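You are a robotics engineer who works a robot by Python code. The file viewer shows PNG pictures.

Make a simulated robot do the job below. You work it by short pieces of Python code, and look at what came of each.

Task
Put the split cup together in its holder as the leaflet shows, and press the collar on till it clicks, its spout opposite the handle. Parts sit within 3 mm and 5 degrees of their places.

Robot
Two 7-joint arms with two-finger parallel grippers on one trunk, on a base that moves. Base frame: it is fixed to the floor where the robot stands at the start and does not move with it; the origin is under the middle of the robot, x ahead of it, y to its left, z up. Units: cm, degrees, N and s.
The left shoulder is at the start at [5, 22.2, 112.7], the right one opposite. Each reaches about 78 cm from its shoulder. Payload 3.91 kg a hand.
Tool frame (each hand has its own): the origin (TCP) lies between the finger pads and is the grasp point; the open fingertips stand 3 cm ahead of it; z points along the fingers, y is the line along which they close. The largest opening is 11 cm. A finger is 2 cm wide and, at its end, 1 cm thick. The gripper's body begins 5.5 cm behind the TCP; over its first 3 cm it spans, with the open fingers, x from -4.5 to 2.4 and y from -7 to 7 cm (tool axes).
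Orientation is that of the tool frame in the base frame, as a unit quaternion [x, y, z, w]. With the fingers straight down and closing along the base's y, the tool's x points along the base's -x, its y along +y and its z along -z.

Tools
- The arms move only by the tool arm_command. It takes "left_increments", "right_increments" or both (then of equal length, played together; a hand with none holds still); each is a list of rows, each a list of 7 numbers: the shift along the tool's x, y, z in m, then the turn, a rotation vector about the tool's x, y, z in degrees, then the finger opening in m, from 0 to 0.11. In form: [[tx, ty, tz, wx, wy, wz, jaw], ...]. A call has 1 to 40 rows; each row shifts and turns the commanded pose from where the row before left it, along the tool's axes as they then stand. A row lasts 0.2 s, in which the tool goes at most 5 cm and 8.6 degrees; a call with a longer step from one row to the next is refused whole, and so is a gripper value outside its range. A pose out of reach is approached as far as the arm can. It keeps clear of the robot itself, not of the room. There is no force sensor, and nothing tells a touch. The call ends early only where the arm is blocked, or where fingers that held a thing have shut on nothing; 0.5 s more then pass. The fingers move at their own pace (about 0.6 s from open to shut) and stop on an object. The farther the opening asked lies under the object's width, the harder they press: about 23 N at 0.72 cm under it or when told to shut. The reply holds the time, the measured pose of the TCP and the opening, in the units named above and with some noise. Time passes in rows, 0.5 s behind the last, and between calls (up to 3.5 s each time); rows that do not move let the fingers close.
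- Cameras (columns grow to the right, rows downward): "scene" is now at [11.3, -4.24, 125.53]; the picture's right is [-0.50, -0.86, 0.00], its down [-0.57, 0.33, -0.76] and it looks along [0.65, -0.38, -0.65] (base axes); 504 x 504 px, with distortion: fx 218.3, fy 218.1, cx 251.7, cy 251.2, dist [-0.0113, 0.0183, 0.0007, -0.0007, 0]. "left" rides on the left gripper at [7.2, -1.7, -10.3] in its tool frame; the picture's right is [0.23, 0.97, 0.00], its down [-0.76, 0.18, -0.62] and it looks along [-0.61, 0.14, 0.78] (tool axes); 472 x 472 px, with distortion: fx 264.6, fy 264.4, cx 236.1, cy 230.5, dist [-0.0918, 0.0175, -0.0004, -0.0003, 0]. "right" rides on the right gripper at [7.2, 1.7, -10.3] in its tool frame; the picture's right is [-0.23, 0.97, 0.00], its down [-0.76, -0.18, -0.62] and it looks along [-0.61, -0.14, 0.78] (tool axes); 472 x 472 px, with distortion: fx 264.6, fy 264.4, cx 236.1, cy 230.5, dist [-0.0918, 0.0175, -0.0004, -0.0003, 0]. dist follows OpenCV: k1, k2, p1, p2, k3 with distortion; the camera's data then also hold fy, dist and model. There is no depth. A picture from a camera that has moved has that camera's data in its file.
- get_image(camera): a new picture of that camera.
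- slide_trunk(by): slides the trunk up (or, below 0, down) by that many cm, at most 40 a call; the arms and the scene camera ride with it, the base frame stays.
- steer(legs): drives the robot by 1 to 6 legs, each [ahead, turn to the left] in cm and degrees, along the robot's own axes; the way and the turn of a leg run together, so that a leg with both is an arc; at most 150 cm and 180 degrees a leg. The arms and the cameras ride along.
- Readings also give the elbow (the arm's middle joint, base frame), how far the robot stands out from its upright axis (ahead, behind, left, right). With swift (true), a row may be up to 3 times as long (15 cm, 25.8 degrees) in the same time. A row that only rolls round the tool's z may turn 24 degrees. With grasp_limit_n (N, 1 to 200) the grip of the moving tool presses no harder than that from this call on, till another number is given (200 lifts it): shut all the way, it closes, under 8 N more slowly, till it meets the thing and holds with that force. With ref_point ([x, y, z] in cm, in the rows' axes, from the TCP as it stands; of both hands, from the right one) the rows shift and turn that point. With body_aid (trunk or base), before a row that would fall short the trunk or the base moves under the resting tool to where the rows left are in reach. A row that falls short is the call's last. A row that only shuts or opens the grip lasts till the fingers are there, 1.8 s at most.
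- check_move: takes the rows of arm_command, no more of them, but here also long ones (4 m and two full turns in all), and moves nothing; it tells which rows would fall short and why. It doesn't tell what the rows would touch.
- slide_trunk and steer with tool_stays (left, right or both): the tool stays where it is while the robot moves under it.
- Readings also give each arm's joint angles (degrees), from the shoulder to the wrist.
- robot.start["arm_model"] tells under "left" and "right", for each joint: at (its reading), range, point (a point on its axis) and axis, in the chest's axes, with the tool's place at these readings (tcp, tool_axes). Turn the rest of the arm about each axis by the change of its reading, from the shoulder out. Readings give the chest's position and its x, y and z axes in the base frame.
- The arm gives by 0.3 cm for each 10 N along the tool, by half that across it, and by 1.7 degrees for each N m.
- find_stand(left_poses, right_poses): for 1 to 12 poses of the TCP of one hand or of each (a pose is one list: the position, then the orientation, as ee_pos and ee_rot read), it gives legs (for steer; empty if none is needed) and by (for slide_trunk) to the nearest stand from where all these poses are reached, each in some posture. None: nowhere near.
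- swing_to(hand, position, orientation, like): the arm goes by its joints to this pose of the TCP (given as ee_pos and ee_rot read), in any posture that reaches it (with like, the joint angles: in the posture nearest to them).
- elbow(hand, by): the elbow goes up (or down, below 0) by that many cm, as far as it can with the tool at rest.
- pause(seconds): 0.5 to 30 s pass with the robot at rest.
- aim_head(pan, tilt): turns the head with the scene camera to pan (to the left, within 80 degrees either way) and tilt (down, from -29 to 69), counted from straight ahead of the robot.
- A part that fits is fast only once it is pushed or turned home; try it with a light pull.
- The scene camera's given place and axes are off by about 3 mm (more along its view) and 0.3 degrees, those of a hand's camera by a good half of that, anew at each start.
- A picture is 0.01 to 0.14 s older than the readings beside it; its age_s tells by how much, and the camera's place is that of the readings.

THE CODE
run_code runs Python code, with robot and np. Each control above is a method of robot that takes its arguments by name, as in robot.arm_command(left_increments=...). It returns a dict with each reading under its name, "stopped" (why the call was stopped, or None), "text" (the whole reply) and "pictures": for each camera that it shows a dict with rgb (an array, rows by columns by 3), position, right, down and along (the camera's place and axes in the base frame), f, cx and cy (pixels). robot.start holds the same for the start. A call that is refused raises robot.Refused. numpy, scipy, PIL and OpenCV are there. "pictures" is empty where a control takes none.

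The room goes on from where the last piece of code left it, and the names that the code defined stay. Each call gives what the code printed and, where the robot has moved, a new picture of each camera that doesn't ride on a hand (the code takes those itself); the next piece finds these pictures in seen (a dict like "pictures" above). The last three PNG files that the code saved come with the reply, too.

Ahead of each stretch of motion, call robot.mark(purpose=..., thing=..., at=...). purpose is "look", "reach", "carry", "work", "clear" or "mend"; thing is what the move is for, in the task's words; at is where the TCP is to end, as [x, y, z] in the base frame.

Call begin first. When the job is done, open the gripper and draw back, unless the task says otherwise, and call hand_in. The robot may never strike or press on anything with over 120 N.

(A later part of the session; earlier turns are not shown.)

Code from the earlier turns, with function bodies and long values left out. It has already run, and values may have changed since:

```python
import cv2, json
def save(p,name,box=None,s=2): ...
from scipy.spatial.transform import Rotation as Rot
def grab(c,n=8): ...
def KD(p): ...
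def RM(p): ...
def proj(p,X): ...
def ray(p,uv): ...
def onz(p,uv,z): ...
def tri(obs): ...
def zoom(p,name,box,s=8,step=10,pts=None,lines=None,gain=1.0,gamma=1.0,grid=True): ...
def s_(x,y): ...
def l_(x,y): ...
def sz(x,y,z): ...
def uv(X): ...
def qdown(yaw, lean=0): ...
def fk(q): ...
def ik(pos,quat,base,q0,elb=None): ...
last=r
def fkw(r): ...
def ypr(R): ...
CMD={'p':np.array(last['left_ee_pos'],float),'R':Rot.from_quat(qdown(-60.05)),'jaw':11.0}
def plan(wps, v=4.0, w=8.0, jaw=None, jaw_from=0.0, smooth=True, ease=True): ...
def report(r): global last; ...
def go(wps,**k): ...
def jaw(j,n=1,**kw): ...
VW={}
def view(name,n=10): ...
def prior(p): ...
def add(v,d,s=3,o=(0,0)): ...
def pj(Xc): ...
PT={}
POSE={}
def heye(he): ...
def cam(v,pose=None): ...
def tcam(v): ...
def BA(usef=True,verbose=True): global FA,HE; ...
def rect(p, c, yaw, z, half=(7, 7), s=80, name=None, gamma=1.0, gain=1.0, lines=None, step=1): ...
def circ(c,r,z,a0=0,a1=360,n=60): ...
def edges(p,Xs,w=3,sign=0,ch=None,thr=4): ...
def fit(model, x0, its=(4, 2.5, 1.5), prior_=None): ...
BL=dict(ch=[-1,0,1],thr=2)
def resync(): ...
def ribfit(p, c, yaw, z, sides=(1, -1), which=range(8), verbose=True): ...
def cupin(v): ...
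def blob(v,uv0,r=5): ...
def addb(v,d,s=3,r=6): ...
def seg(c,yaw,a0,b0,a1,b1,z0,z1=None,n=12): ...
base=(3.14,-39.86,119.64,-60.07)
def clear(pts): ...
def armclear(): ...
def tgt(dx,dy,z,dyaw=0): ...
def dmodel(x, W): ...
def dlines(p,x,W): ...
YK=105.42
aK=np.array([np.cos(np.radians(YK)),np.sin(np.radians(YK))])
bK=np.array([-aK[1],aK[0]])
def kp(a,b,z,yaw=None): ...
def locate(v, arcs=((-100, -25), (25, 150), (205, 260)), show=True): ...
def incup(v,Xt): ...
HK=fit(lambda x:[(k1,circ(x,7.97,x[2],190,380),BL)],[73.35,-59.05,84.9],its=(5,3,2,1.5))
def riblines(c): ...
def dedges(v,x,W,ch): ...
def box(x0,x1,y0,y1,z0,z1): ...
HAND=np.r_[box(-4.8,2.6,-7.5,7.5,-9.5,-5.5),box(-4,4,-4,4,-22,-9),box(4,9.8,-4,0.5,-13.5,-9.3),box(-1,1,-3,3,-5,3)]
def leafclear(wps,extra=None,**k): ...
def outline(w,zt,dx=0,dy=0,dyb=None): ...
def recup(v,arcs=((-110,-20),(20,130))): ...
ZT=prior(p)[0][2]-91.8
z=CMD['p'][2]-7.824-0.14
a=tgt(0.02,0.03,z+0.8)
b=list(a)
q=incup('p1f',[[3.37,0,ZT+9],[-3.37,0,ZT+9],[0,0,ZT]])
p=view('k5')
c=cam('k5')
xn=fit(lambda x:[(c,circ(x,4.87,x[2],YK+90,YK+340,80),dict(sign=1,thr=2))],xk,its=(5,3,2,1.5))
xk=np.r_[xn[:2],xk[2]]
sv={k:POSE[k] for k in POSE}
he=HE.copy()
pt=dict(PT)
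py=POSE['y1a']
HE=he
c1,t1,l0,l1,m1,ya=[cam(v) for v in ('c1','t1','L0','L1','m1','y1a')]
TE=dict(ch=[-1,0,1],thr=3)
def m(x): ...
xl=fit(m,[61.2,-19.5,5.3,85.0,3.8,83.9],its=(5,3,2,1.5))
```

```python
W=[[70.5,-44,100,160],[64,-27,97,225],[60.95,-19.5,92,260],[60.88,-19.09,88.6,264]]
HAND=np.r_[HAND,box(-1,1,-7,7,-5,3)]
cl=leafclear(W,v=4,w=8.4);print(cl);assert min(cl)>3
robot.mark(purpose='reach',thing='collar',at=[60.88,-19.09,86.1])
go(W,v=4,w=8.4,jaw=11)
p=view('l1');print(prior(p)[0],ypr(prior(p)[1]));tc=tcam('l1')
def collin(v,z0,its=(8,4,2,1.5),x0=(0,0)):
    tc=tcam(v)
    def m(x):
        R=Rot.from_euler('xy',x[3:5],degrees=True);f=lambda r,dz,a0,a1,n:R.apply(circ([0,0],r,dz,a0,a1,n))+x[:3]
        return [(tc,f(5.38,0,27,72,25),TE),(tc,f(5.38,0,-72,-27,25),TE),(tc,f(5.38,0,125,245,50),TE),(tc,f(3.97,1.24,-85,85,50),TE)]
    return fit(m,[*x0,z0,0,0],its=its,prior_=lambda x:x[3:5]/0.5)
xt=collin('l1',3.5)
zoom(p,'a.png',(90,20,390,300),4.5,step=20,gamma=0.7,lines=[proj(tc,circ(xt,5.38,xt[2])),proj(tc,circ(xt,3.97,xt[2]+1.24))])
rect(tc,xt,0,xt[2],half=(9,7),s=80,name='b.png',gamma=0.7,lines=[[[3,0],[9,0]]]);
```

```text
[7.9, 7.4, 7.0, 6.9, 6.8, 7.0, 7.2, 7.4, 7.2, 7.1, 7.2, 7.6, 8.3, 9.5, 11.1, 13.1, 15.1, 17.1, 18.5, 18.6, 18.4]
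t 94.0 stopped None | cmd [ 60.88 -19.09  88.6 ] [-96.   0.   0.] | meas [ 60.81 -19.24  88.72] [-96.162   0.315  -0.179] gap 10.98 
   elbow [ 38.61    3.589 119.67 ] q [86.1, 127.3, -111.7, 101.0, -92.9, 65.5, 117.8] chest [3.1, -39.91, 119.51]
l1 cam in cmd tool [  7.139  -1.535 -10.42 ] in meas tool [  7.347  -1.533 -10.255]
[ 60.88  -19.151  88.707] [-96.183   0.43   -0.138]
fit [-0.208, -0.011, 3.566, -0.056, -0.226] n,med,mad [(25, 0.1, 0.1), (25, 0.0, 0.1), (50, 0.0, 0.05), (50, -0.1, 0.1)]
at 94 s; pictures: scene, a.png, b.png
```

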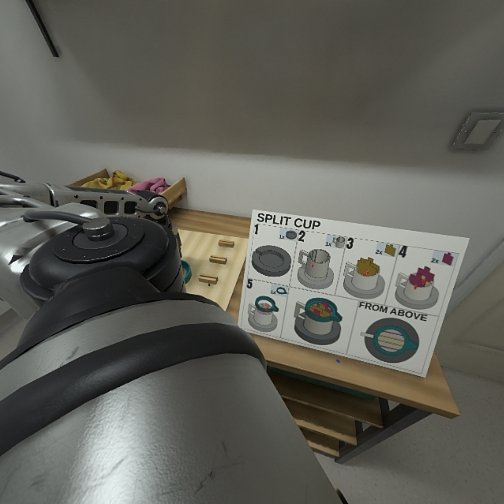

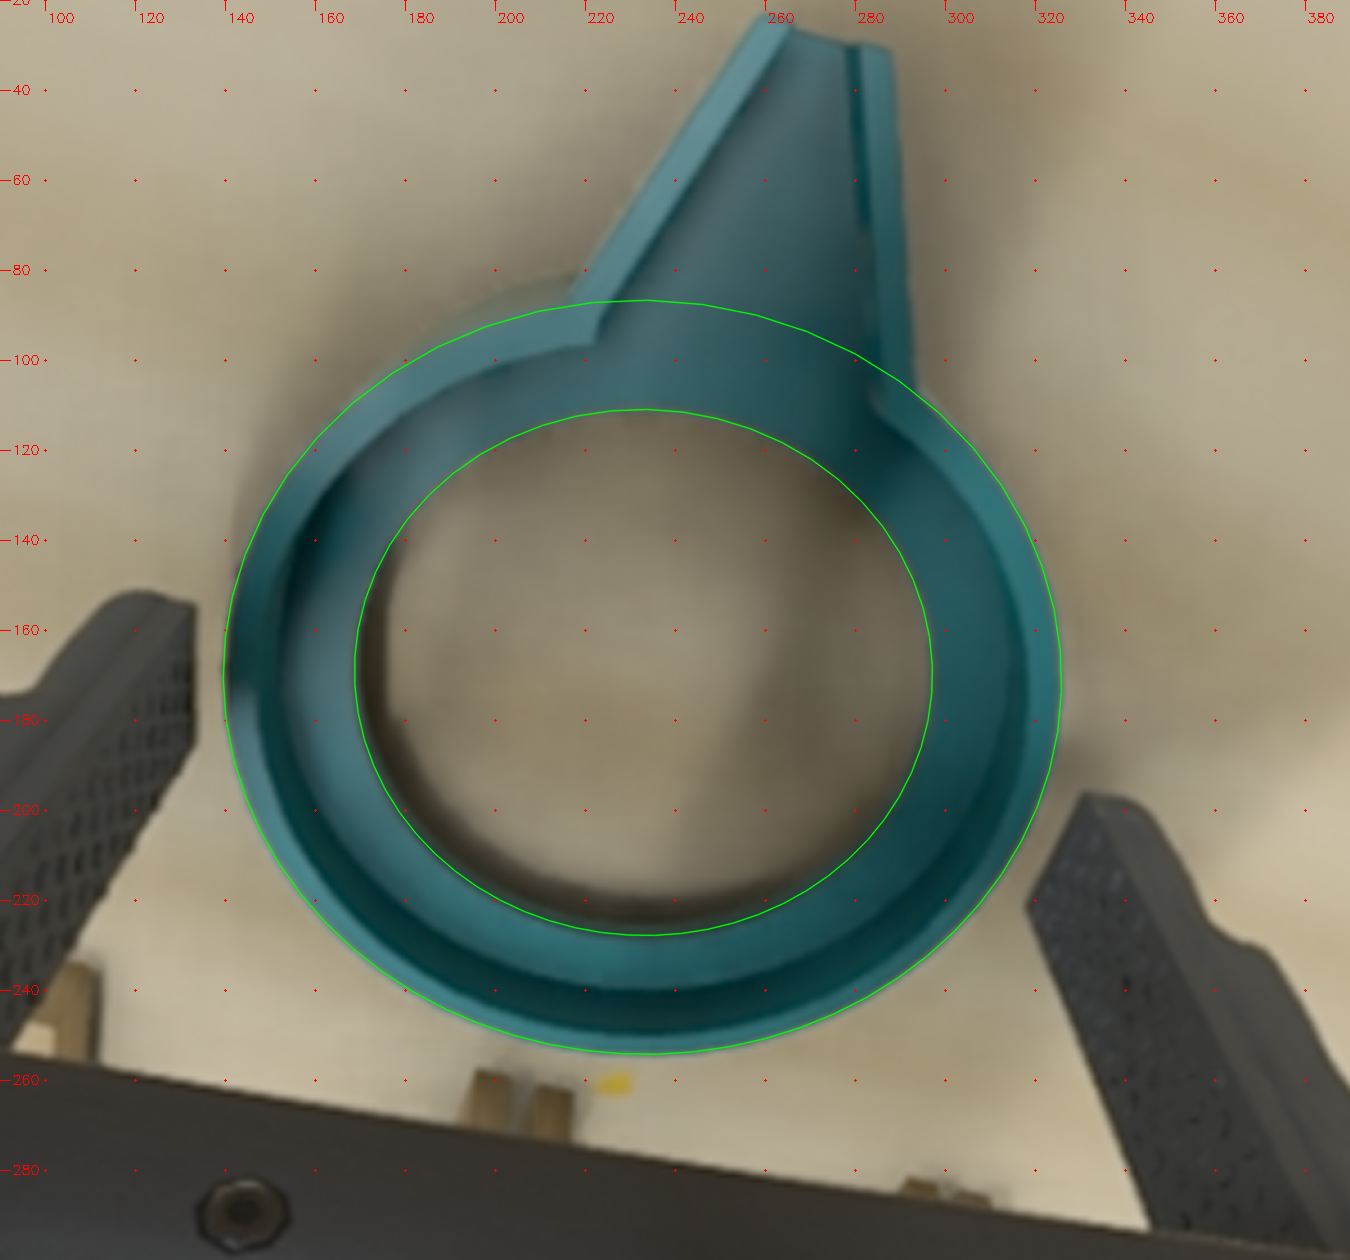

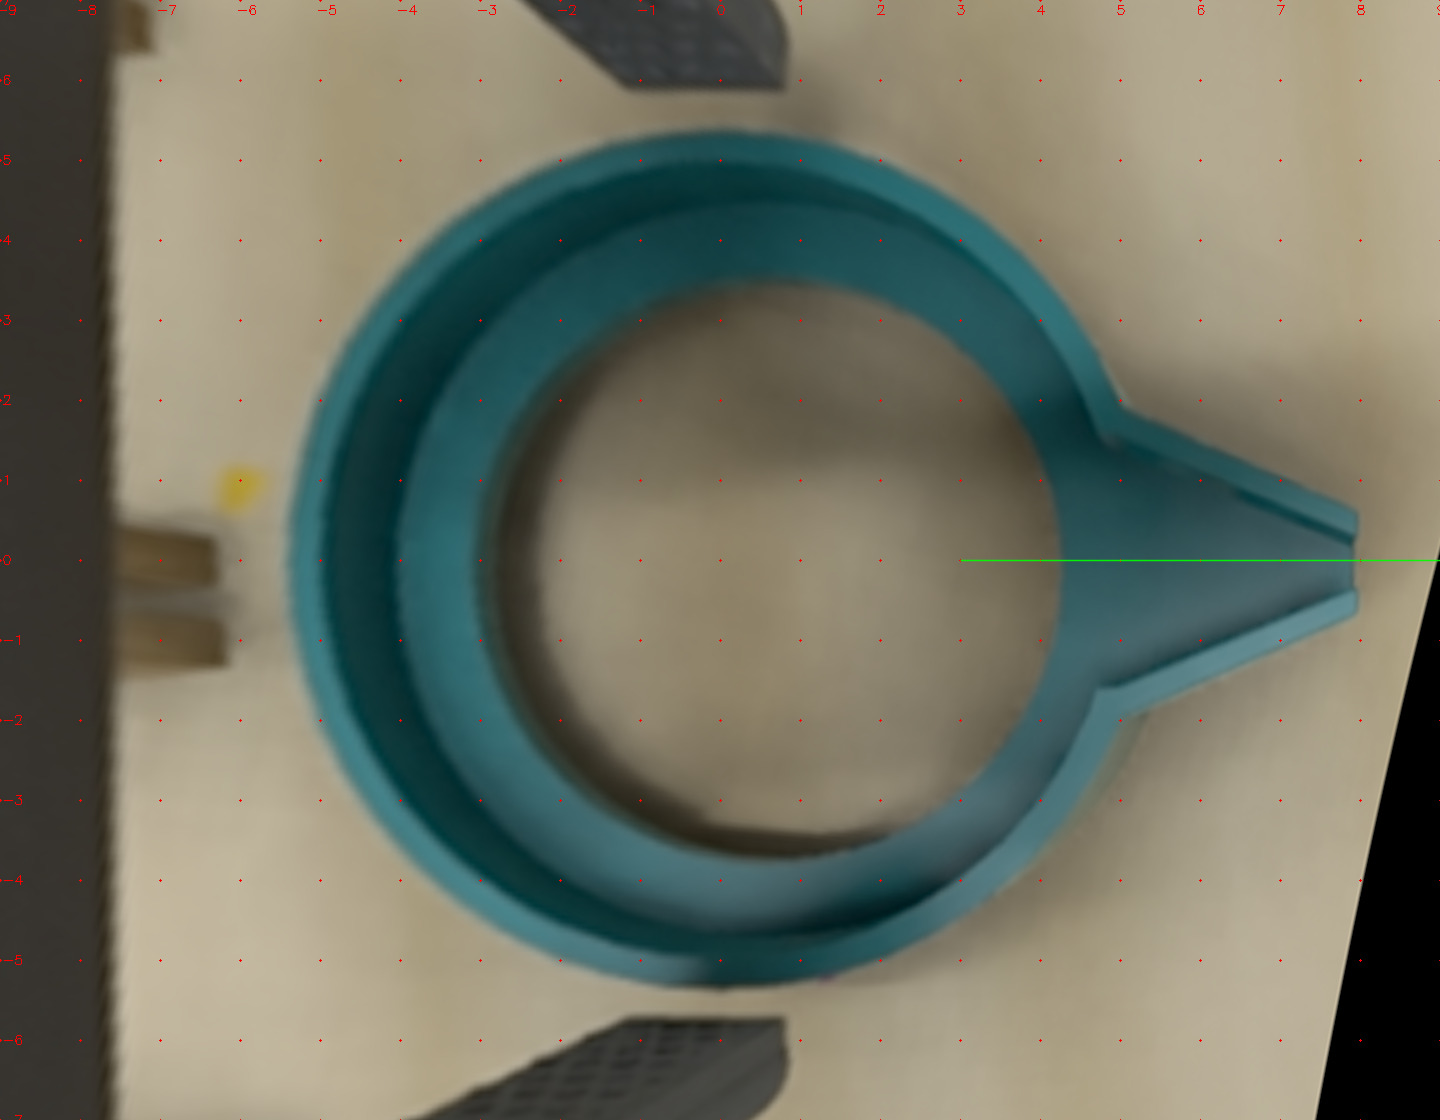

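```python
z=CMD['p'][2]
a=tgt(-0.15,-0.01,z-0.45);b=list(a);b[2]=z-2.6
go([a,b],v=0.6)
p=view('l2');x2=collin('l2',0.97,x0=(-0.06,0))
zoom(p,'a.png',(70,20,400,310),4,step=20,gamma=0.7)
assert abs(x2[2]-0.97)<0.2 and abs(x2[3])<1.5
jaw(0,n=2)
p=view('l3');x3=collin('l3',0.97,x0=(-0.06,0))
zoom(p,'b.png',(70,20,400,310),4,step=20,gamma=0.7)
```

```text
t 95.5 stopped None | cmd [ 60.854 -19.238  86.   ] [-96.   0.   0.] | meas [ 60.89 -19.25  86.32] [-96.162   0.315  -0.179] gap 10.98 
   elbow [ 39.702   3.346 119.64 ] q [87.0, 124.9, -117.0, 98.9, -93.4, 60.9, 118.4] chest [3.1, -39.9, 119.51]
l2 cam in cmd tool [  7.214  -1.658 -10.44 ] in meas tool [  7.273  -1.746 -10.075]
fit [-0.015, -0.029, 1.022, -0.121, -0.076] n,med,mad [(25, 0.11, 0.11), (25, -0.01, 0.1), (34, -0.0, 0.09), (50, -0.1, 0.1)]
t 96.5 stopped None | cmd [ 60.854 -19.238  86.   ] [-96.   0.   0.] | meas [ 60.67 -19.29  86.18] [-96.162   0.4    -0.103] gap 10.7 
   elbow [ 39.702   3.346 119.64 ] q [86.9, 125.0, -117.0, 99.0, -93.4, 60.9, 118.5] chest [3.1, -39.91, 119.51]
l3 cam in cmd tool [  7.155  -1.651 -10.54 ] in meas tool [  7.294  -1.512 -10.307]
fit [0.005, 0.008, 1.016, -0.142, -0.068] n,med,mad [(25, 0.11, 0.11), (25, 0.0, 0.1), (34, 0.0, 0.05), (50, -0.1, 0.1)]
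at 97 s; pictures: scene, a.png, b.png
```

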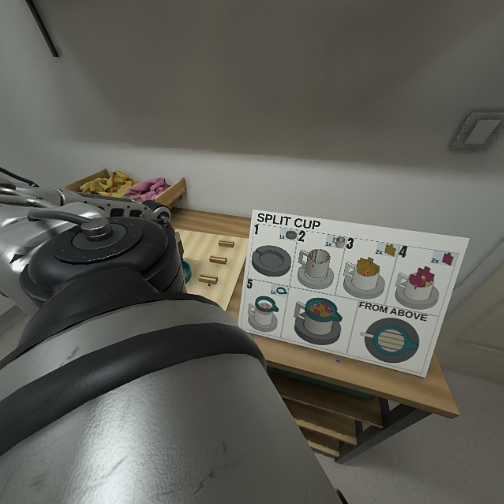

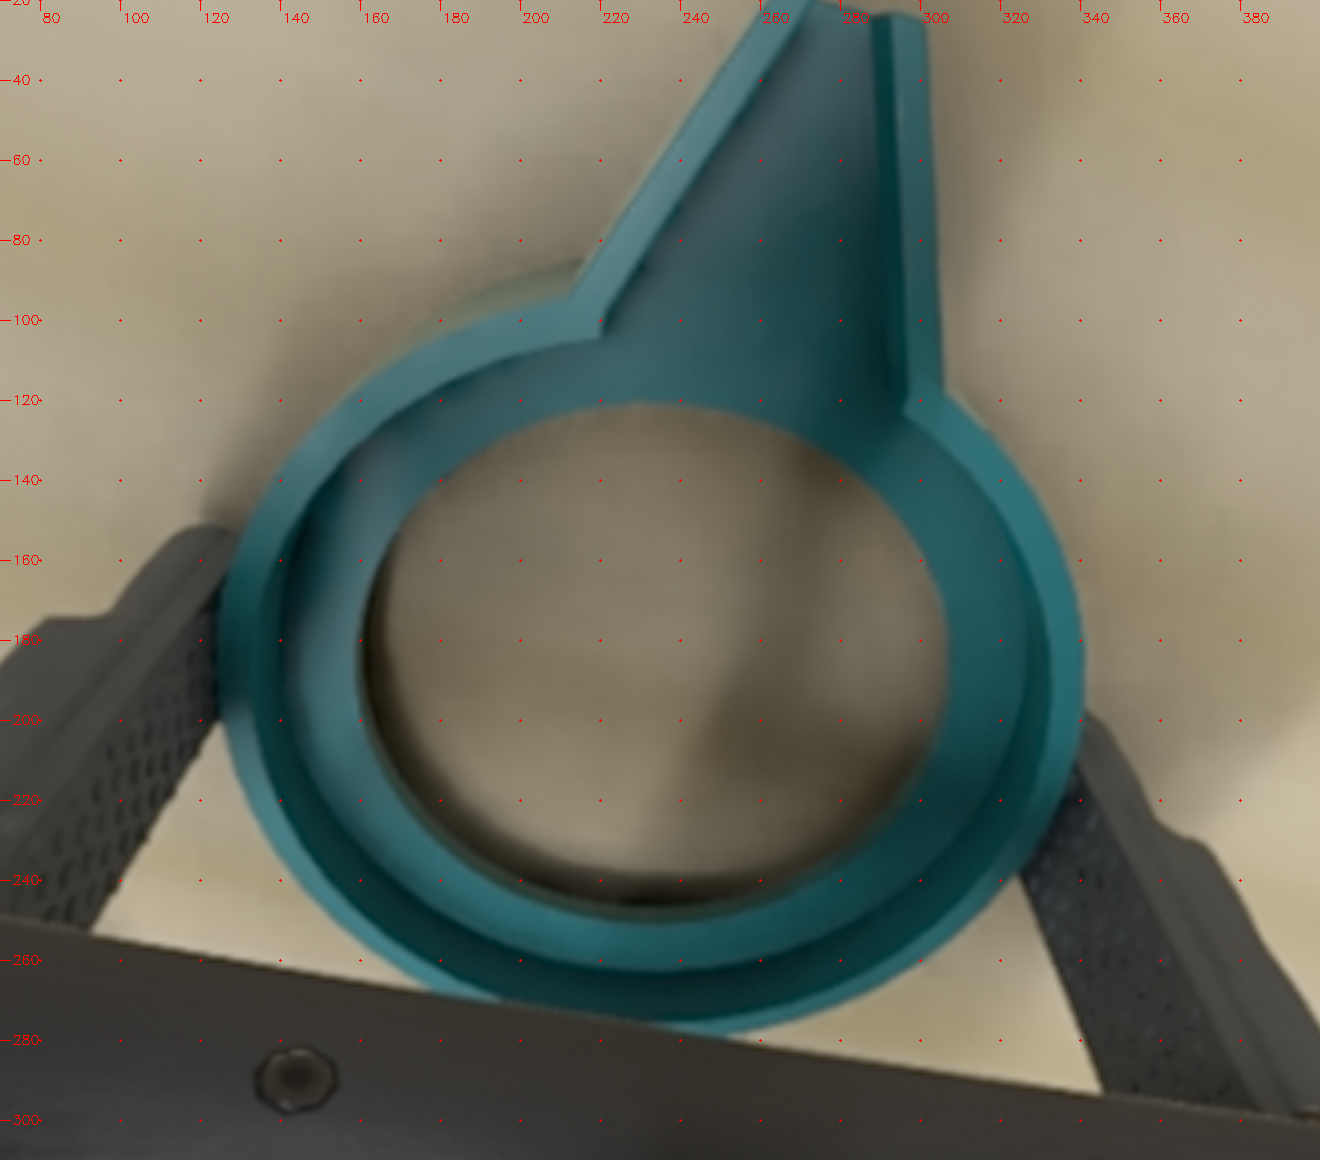

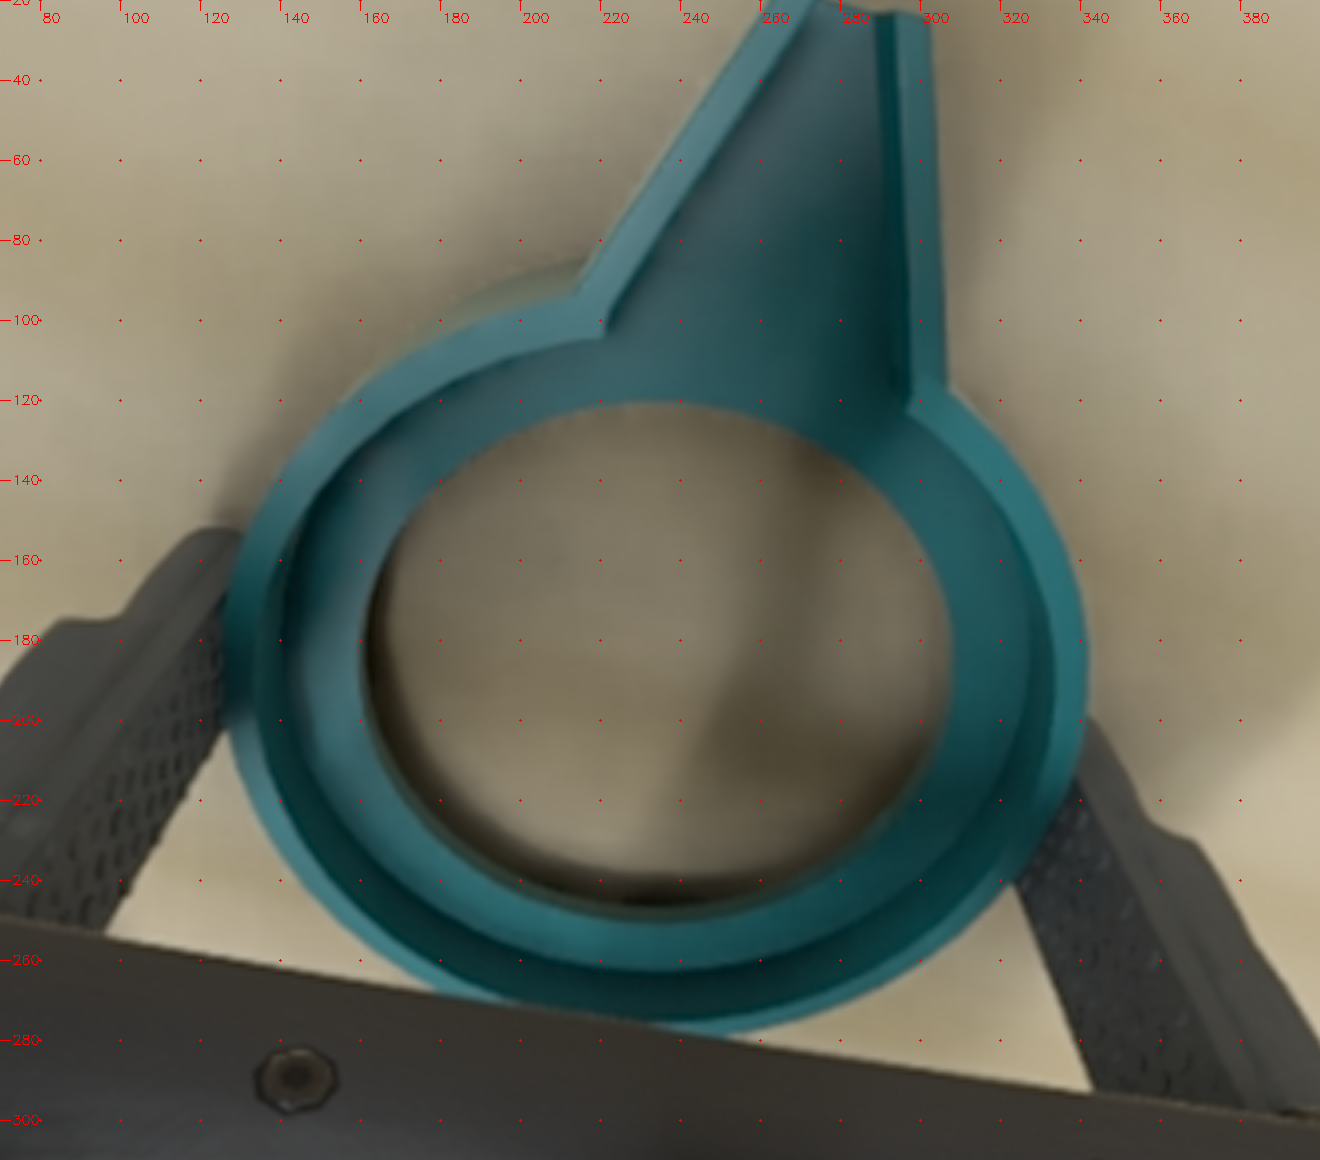

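```python
robot.mark(purpose='carry',thing='collar',at=kp(0,0,95.2)[:3])
a=tgt(0,0,89);a[3]=264
W=[a,[64,-26,93,228],[70.3,-42,98.5,158],kp(5,0,99.8,115),kp(0,0,99,YK),kp(0,0,96.55,YK)]
cl=leafclear(W,extra=box(-5.4,8,-5.4,5.4,1,3.4),v=3,w=7.5);print(cl);assert min(cl)>3
go(W,v=3,w=7.5)
p=view('l4');x4=collin('l4',1.02,its=(3,2,1.5));print(armclear(),prior(p)[0],ypr(prior(p)[1]))
c=cam('l4')
zoom(p,'a.png',(0,0,472,330),3,step=50,gamma=0.7,lines=[proj(c,circ(HK,7.97,HK[2]))],pts=proj(c,[PT[k] for k in ('spY','spK','spM','spM2','spK4')]))
```

```text
[18.2, 18.1, 17.5, 17.0, 15.8, 14.5, 13.0, 11.5, 10.1, 8.9, 7.9, 7.2, 6.7, 6.4, 6.4, 6.3, 6.3, 6.3, 6.4, 6.6, 7.2, 8.1, 9.5, 10.5, 10.7]
t 102.0 stopped None | cmd [ 73.244 -59.139  96.55 ] [105.42   0.     0.  ] | meas [ 73.23 -59.32  96.59] [105.366  -0.23   -0.113] gap 10.7 
   elbow [ 62.209 -21.978 117.88 ] q [84.8, 55.1, -89.9, 48.2, -89.7, 85.1, -21.5] chest [3.09, -39.88, 119.73]
l4 cam in cmd tool [  7.226  -1.634 -10.3  ] in meas tool [  7.012  -1.722 -10.285]
fit [-0.0, 0.012, 1.003, -0.215, 0.035] n,med,mad [(25, -0.01, 0.1), (25, 0.1, 0.2), (34, 0.0, 0.1), (50, -0.0, 0.15)]
[11.839  9.481  9.767] [ 73.196 -59.235  96.56 ] [105.377  -0.269  -0.164]
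at 102 s; pictures: scene, a.png
```

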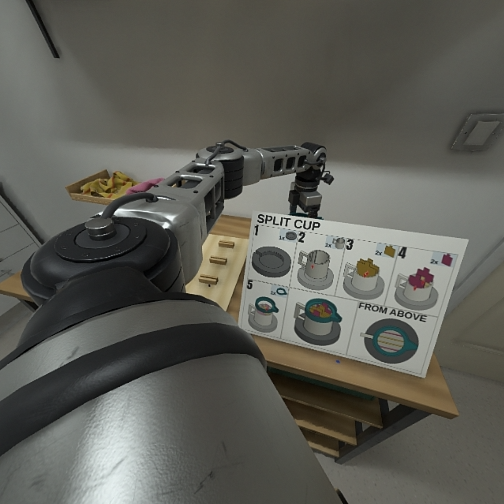

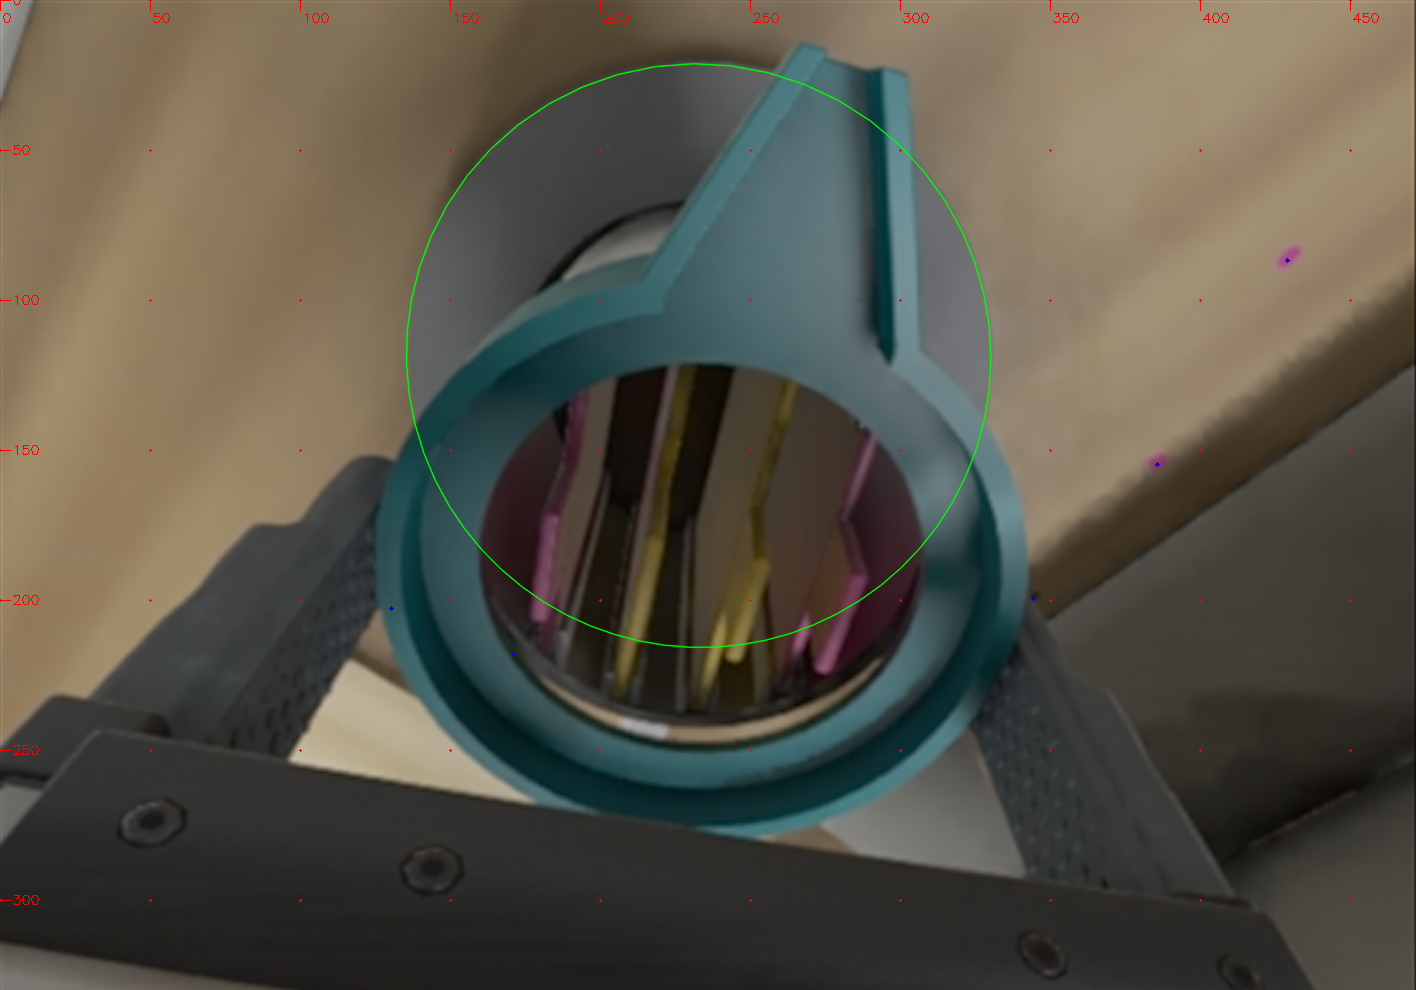

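```python
def loc2(v,rim=False):
    p=VW[v];t0,R0_=prior(p)
    def C(x): return cam(v,(t0+x[:3],Rot.from_rotvec(x[3:],degrees=True)*R0_))
    c=C(np.zeros(6));lm={}
    for k in ('spM2','spM'):
        u=np.round(proj(c,PT[k])[0]).astype(int);w=p['f32'][u[1]-9:u[1]+10,u[0]-9:u[0]+10]
        d=(w[...,0]+w[...,2]-2*w[...,1])/w.sum(2);d=np.clip(d-0.5*d.max(),0,0.2*d.max());Y,Xx=np.mgrid[-9:10,-9:10]
        lm[k]=u+np.array([(d*Xx).sum(),(d*Y).sum()])/d.sum()
    def model(x):
        c=C(x)
        return [(c,circ(HK,7.97,HK[2],YK+180+4,YK+180+88,40),BL),(c,circ(HK,7.97,HK[2],YK+180-70,YK+180-27,25),BL)]+([(c,circ(xk,4.87,xk[2],YK+10,YK+50,20),dict(sign=-1,thr=3)),(c,circ(xk,4.87,xk[2],YK-32,YK-12,10),dict(sign=-1,thr=3))] if rim else [])
    def pri(x):
        c=C(x);return np.concatenate([x[:3]/0.3,x[3:]/0.15]+[proj(c,PT[k])[0]-b for k,b in lm.items()])
    x=fit(model,np.zeros(6),its=(4,2,1.5),prior_=pri)
    POSE[v]=(t0+x[:3],Rot.from_rotvec(x[3:],degrees=True)*R0_)
    print('marks',{k:(proj(C(x),PT[k])[0]-b).round(1).tolist() for k,b in lm.items()},'pose',POSE[v][0],ypr(POSE[v][1]),'vs cmd',POSE[v][0]-p['cmd']['p'])
def colstate(v,x):
    R=Rot.from_euler('xy',x[3:5],degrees=True)
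    q=incup(v,R.apply([[0,0,2.33],[5,0,2.33],[-5,0,2.33],[0,5,2.33],[0,-5,2.33]])+x[:3]);print('collar foot centre a,b,h',q[0],'edge heights',q[1:,2]);return q
loc2('l4');colstate('l4',x4);loc2('l4',True);colstate('l4',x4)
c=cam('l4');tc=tcam('l4')
zoom(VW['l4'],'a.png',(150,110,320,265),8,step=10,gamma=0.6,lines=[proj(c,circ(xk,4.87,xk[2],YK-40,YK+70)),proj(tc,circ(x4,4.97,x4[2]+2.33,110,220))]+[proj(c,seg(xk,YK,-1.1,b,1.1,b,xk[2]+2.08,n=2)) for b in (-2.66,-0.885,0.885,2.66)])
```

```text
fit [0.002, 0.056, 0.061, 0.006, -0.002, -0.017] n,med,mad [(40, -0.01, 0.1), (25, -0.02, 0.02)]
marks {'spM2': [-0.2, 0.3], 'spM': [0.1, 0.0]} pose [ 73.198 -59.179  96.621] [105.36   -0.275  -0.167] vs cmd [-0.046 -0.04   0.071]
collar foot centre a,b,h [-0.012  0.066  0.595] edge heights [0.574 0.616 0.599 0.591]
fit [-0.02, 0.063, 0.122, 0.008, -0.087, -0.006] n,med,mad [(40, 0.01, 0.11), (25, 0.01, 0.1), (20, -0.09, 0.1), (10, 0.05, 0.1)]
marks {'spM2': [-0.4, 0.1], 'spM': [-0.0, -0.2]} pose [ 73.175 -59.172  96.681] [105.371  -0.254  -0.25 ] vs cmd [-0.069 -0.033  0.131]
collar foot centre a,b,h [-0.     0.081  0.656] edge heights [0.637 0.675 0.653 0.659]
at 102 s; pictures: a.png
```

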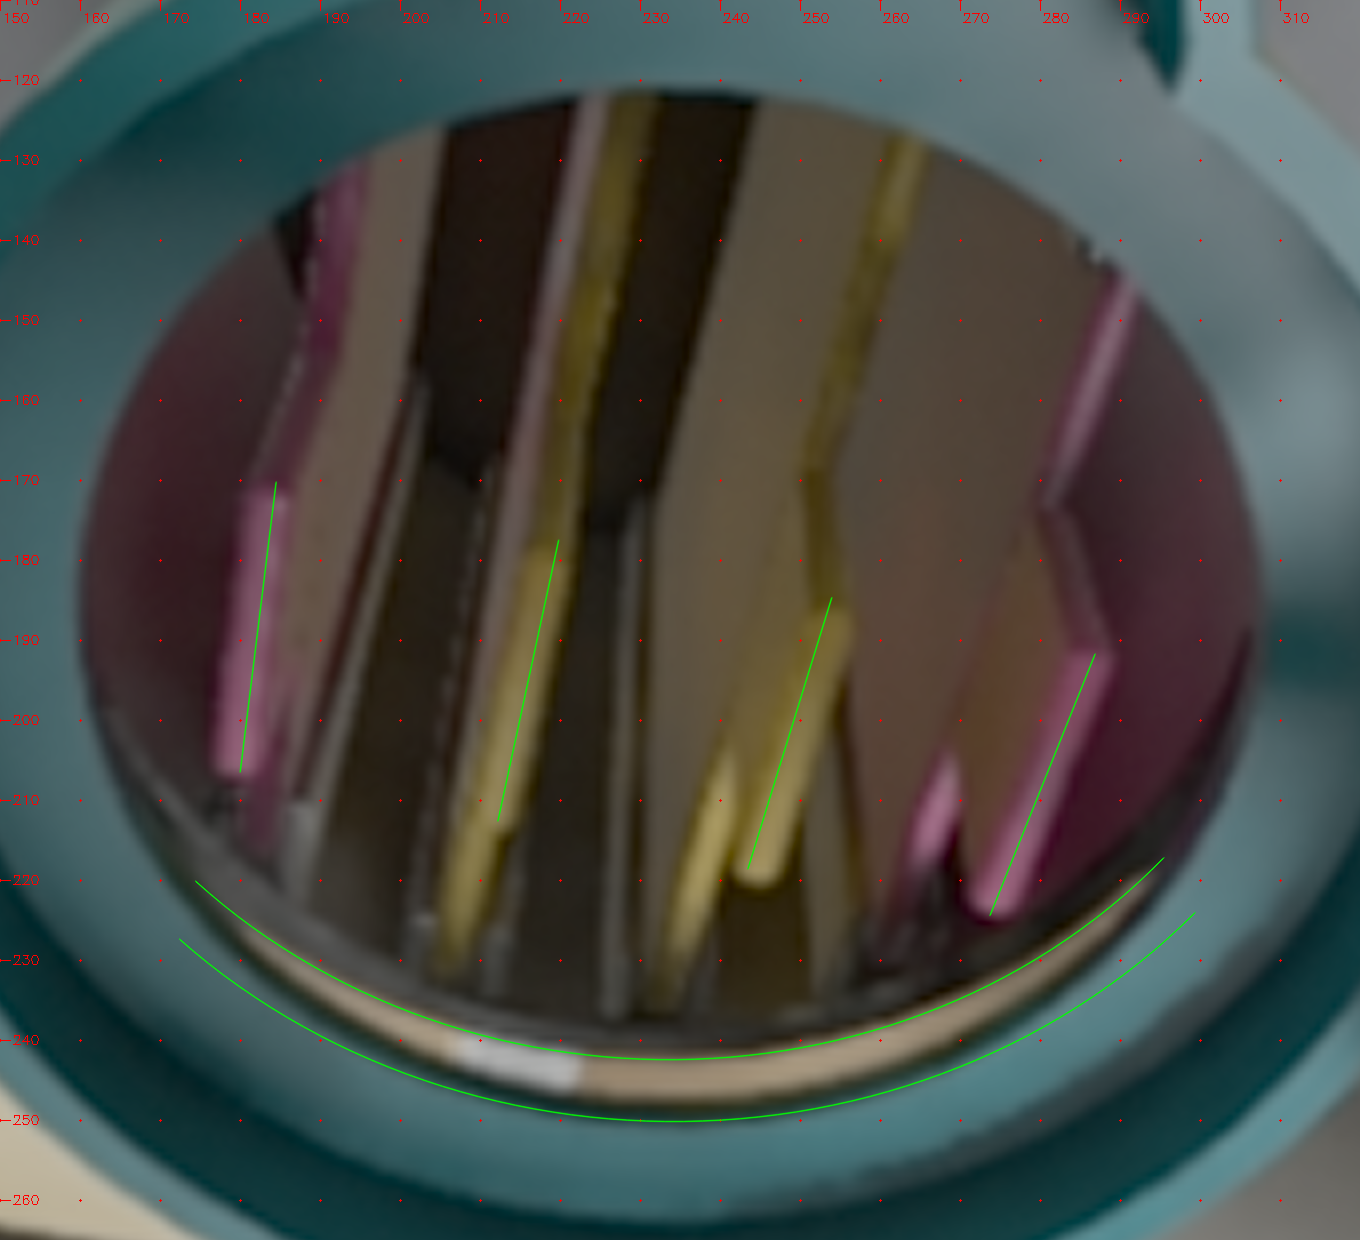

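```python
z0=CMD['p'][2]
robot.mark(purpose='work',thing='collar',at=tgt(0,-0.06,z0-1.6)[:3])
a=tgt(0.0,-0.06,z0-0.4);b=list(a);b[2]=z0-1.8
go([a,b],v=0.4)
def state(v,z=1.0):
    p=view(v);x=collin(v,z,its=(6,3,2,1.5));loc2(v);q=colstate(v,x);print('arm',armclear());return x,q
x5,q=state('l5')
zoom(VW['l5'],'a.png',(100,0,370,290),4.5,step=20,gamma=0.6)
```

```text
t 103.4 stopped None | cmd [ 73.302 -59.123  94.75 ] [105.42   0.     0.  ] | meas [ 73.3  -59.14  95.32] [105.527  -0.069  -0.091] gap 10.7 
   elbow [ 62.012 -22.094 117.5  ] q [83.0, 54.8, -89.7, 47.2, -89.4, 83.2, -22.0] chest [3.13, -39.86, 119.78]
l5 cam in cmd tool [  7.285  -1.713 -10.75 ] in meas tool [  7.26   -1.722 -10.186]
fit [-0.006, 0.012, 1.002, -0.056, 0.161] n,med,mad [(25, -0.0, 0.1), (25, 0.0, 0.2), (34, 0.01, 0.11), (50, 0.0, 0.1)]
fit [-0.093, 0.058, 0.003, 0.009, -0.003, -0.016] n,med,mad [(40, -0.0, 0.1), (25, 0.0, 0.1)]
marks {'spM2': [-0.2, 0.3], 'spM': [0.1, -0.0]} pose [ 73.263 -59.106  95.246] [105.497   0.015  -0.156] vs cmd [-0.038  0.017  0.496]
collar foot centre a,b,h [ 0.025 -0.023 -0.778] edge heights [-0.763 -0.794 -0.787 -0.77 ]
arm [11.395  8.832  9.11 ]
at 103 s; pictures: scene, a.png
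```

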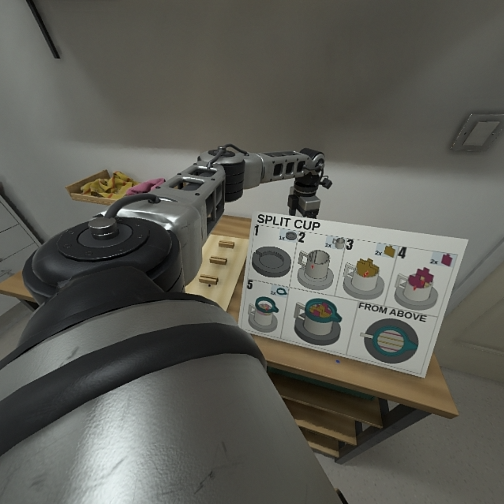

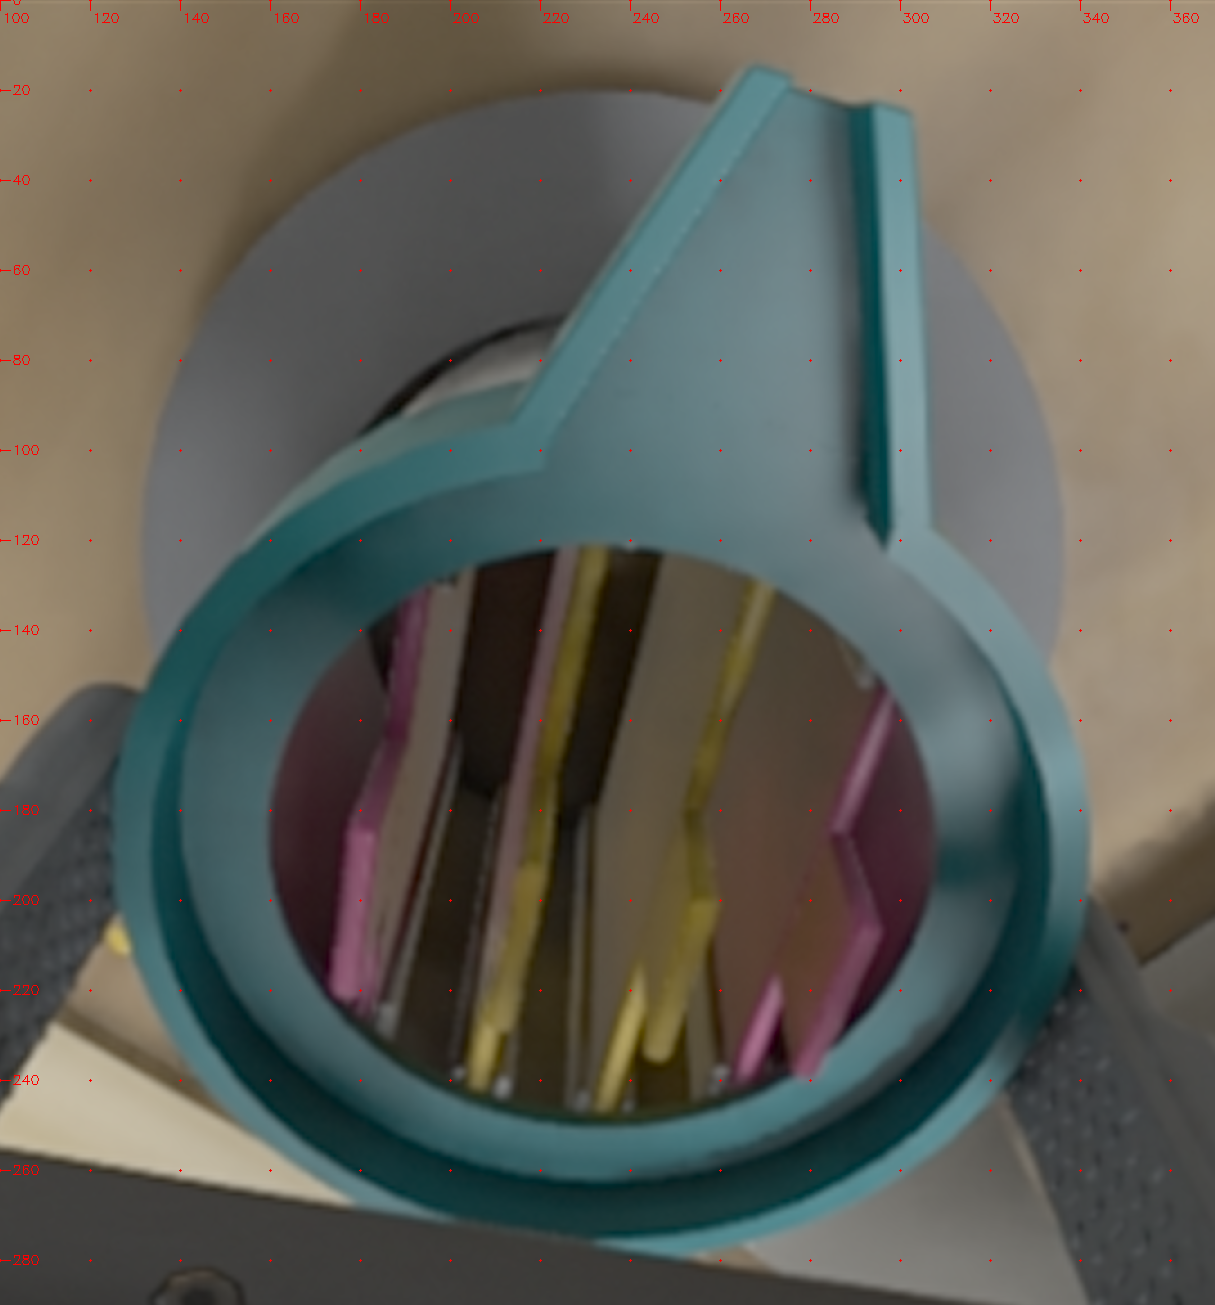

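```python
go([tgt(0,0,CMD['p'][2]-0.65)],v=0.25)
x6,q=state('l6')
zoom(VW['l6'],'a.png',(100,0,370,290),4.5,step=20,gamma=0.6)
```

```text
t 104.3 stopped None | cmd [ 73.302 -59.123  94.1  ] [105.42   0.     0.  ] | meas [ 73.29 -59.15  95.3 ] [105.526   0.182  -0.139] gap 10.7 
   elbow [ 62.115 -22.626 117.27 ] q [82.8, 54.5, -89.6, 46.7, -89.3, 83.0, -22.3] chest [2.95, -39.79, 119.77]
l6 cam in cmd tool [  7.26   -1.699 -11.4  ] in meas tool [  7.273  -1.729 -10.173]
fit [-0.004, 0.009, 0.992, -0.106, 0.09] n,med,mad [(25, -0.0, 0.1), (25, -0.01, 0.19), (34, 0.01, 0.11), (50, -0.0, 0.1)]
fit [-0.05, 0.091, 0.019, 0.007, -0.007, -0.005] n,med,mad [(40, -0.0, 0.1), (25, 0.0, 0.1)]
marks {'spM2': [-0.3, 0.1], 'spM': [0.1, -0.1]} pose [ 73.261 -59.096  95.233] [105.492   0.193  -0.196] vs cmd [-0.04   0.027  1.133]
collar foot centre a,b,h [ 0.025 -0.026 -0.781] edge heights [-0.756 -0.806 -0.789 -0.773]
arm [11.398  8.75   9.005]
at 104 s; pictures: scene, a.png
```

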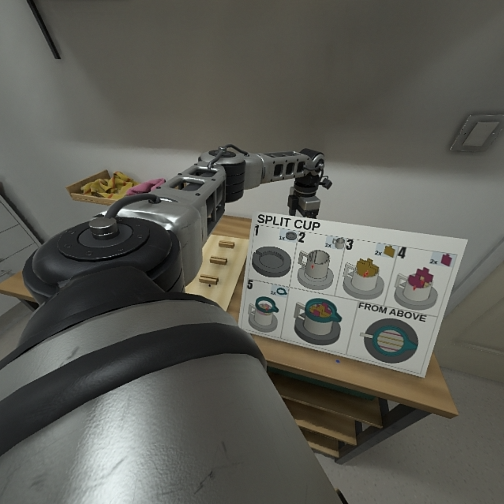

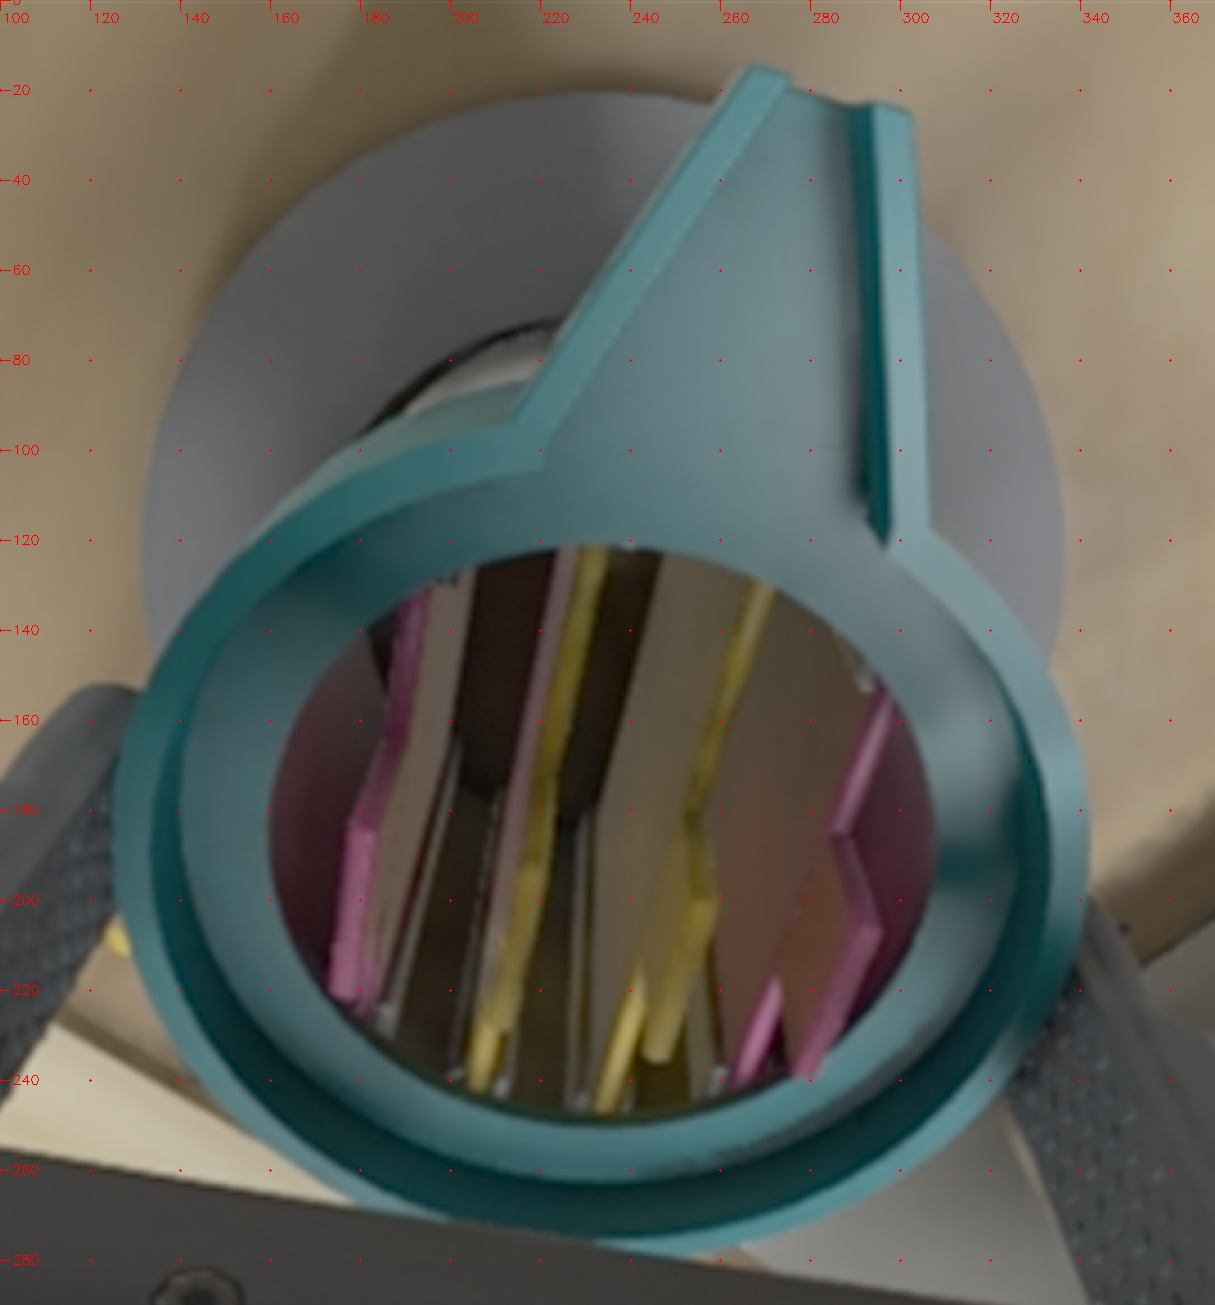

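```python
go([tgt(0,0,95.68)],v=0.5)
x7,q=state('l7')
def shift(v0,v1,box=(170,150,298,240)):
    x0,y0,x1,y1=box;a=VW[v0]['f32'][y0:y1,x0:x1].mean(2);b=VW[v1]['f32'][y0:y1,x0:x1].mean(2)
    return cv2.phaseCorrelate(a.astype(np.float64),b.astype(np.float64),cv2.createHanningWindow(a.shape[::-1],cv2.CV_64F))
print('dividers in the picture moved by',shift('l5','l7'))
zoom(VW['l7'],'a.png',(100,0,370,290),4.5,step=20,gamma=0.6)
```

```text
t 105.7 stopped None | cmd [ 73.302 -59.123  95.68 ] [105.42   0.     0.  ] | meas [ 73.25 -59.22  95.48] [105.366  -0.23   -0.113] gap 10.7 
   elbow [ 62.577 -21.961 117.71 ] q [83.5, 54.9, -89.6, 47.7, -89.6, 84.0, -21.8] chest [3.23, -39.87, 119.8]
l7 cam in cmd tool [  7.322  -1.62  -10.2  ] in meas tool [  7.198  -1.723 -10.426]
fit [-0.019, 0.008, 0.973, -0.272, 0.429] n,med,mad [(25, -0.01, 0.11), (25, 0.1, 0.19), (34, 0.01, 0.11), (50, 0.0, 0.15)]
fit [-0.034, 0.092, 0.049, 0.007, -0.008, 0.007] n,med,mad [(40, 0.0, 0.09), (25, -0.01, 0.1)]
marks {'spM2': [-0.2, -0.1], 'spM': [0.1, -0.0]} pose [ 73.244 -59.125  95.607] [105.372  -0.208  -0.11 ] vs cmd [-0.057 -0.002 -0.073]
collar foot centre a,b,h [ 0.027  0.008 -0.388] edge heights [-0.369 -0.408 -0.374 -0.403]
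arm [11.483  9.029  9.328]
dividers in the picture moved by ((-0.22814767503265898, 0.35964215388400333), 0.8584728660164714)
at 106 s; pictures: scene, a.png
```

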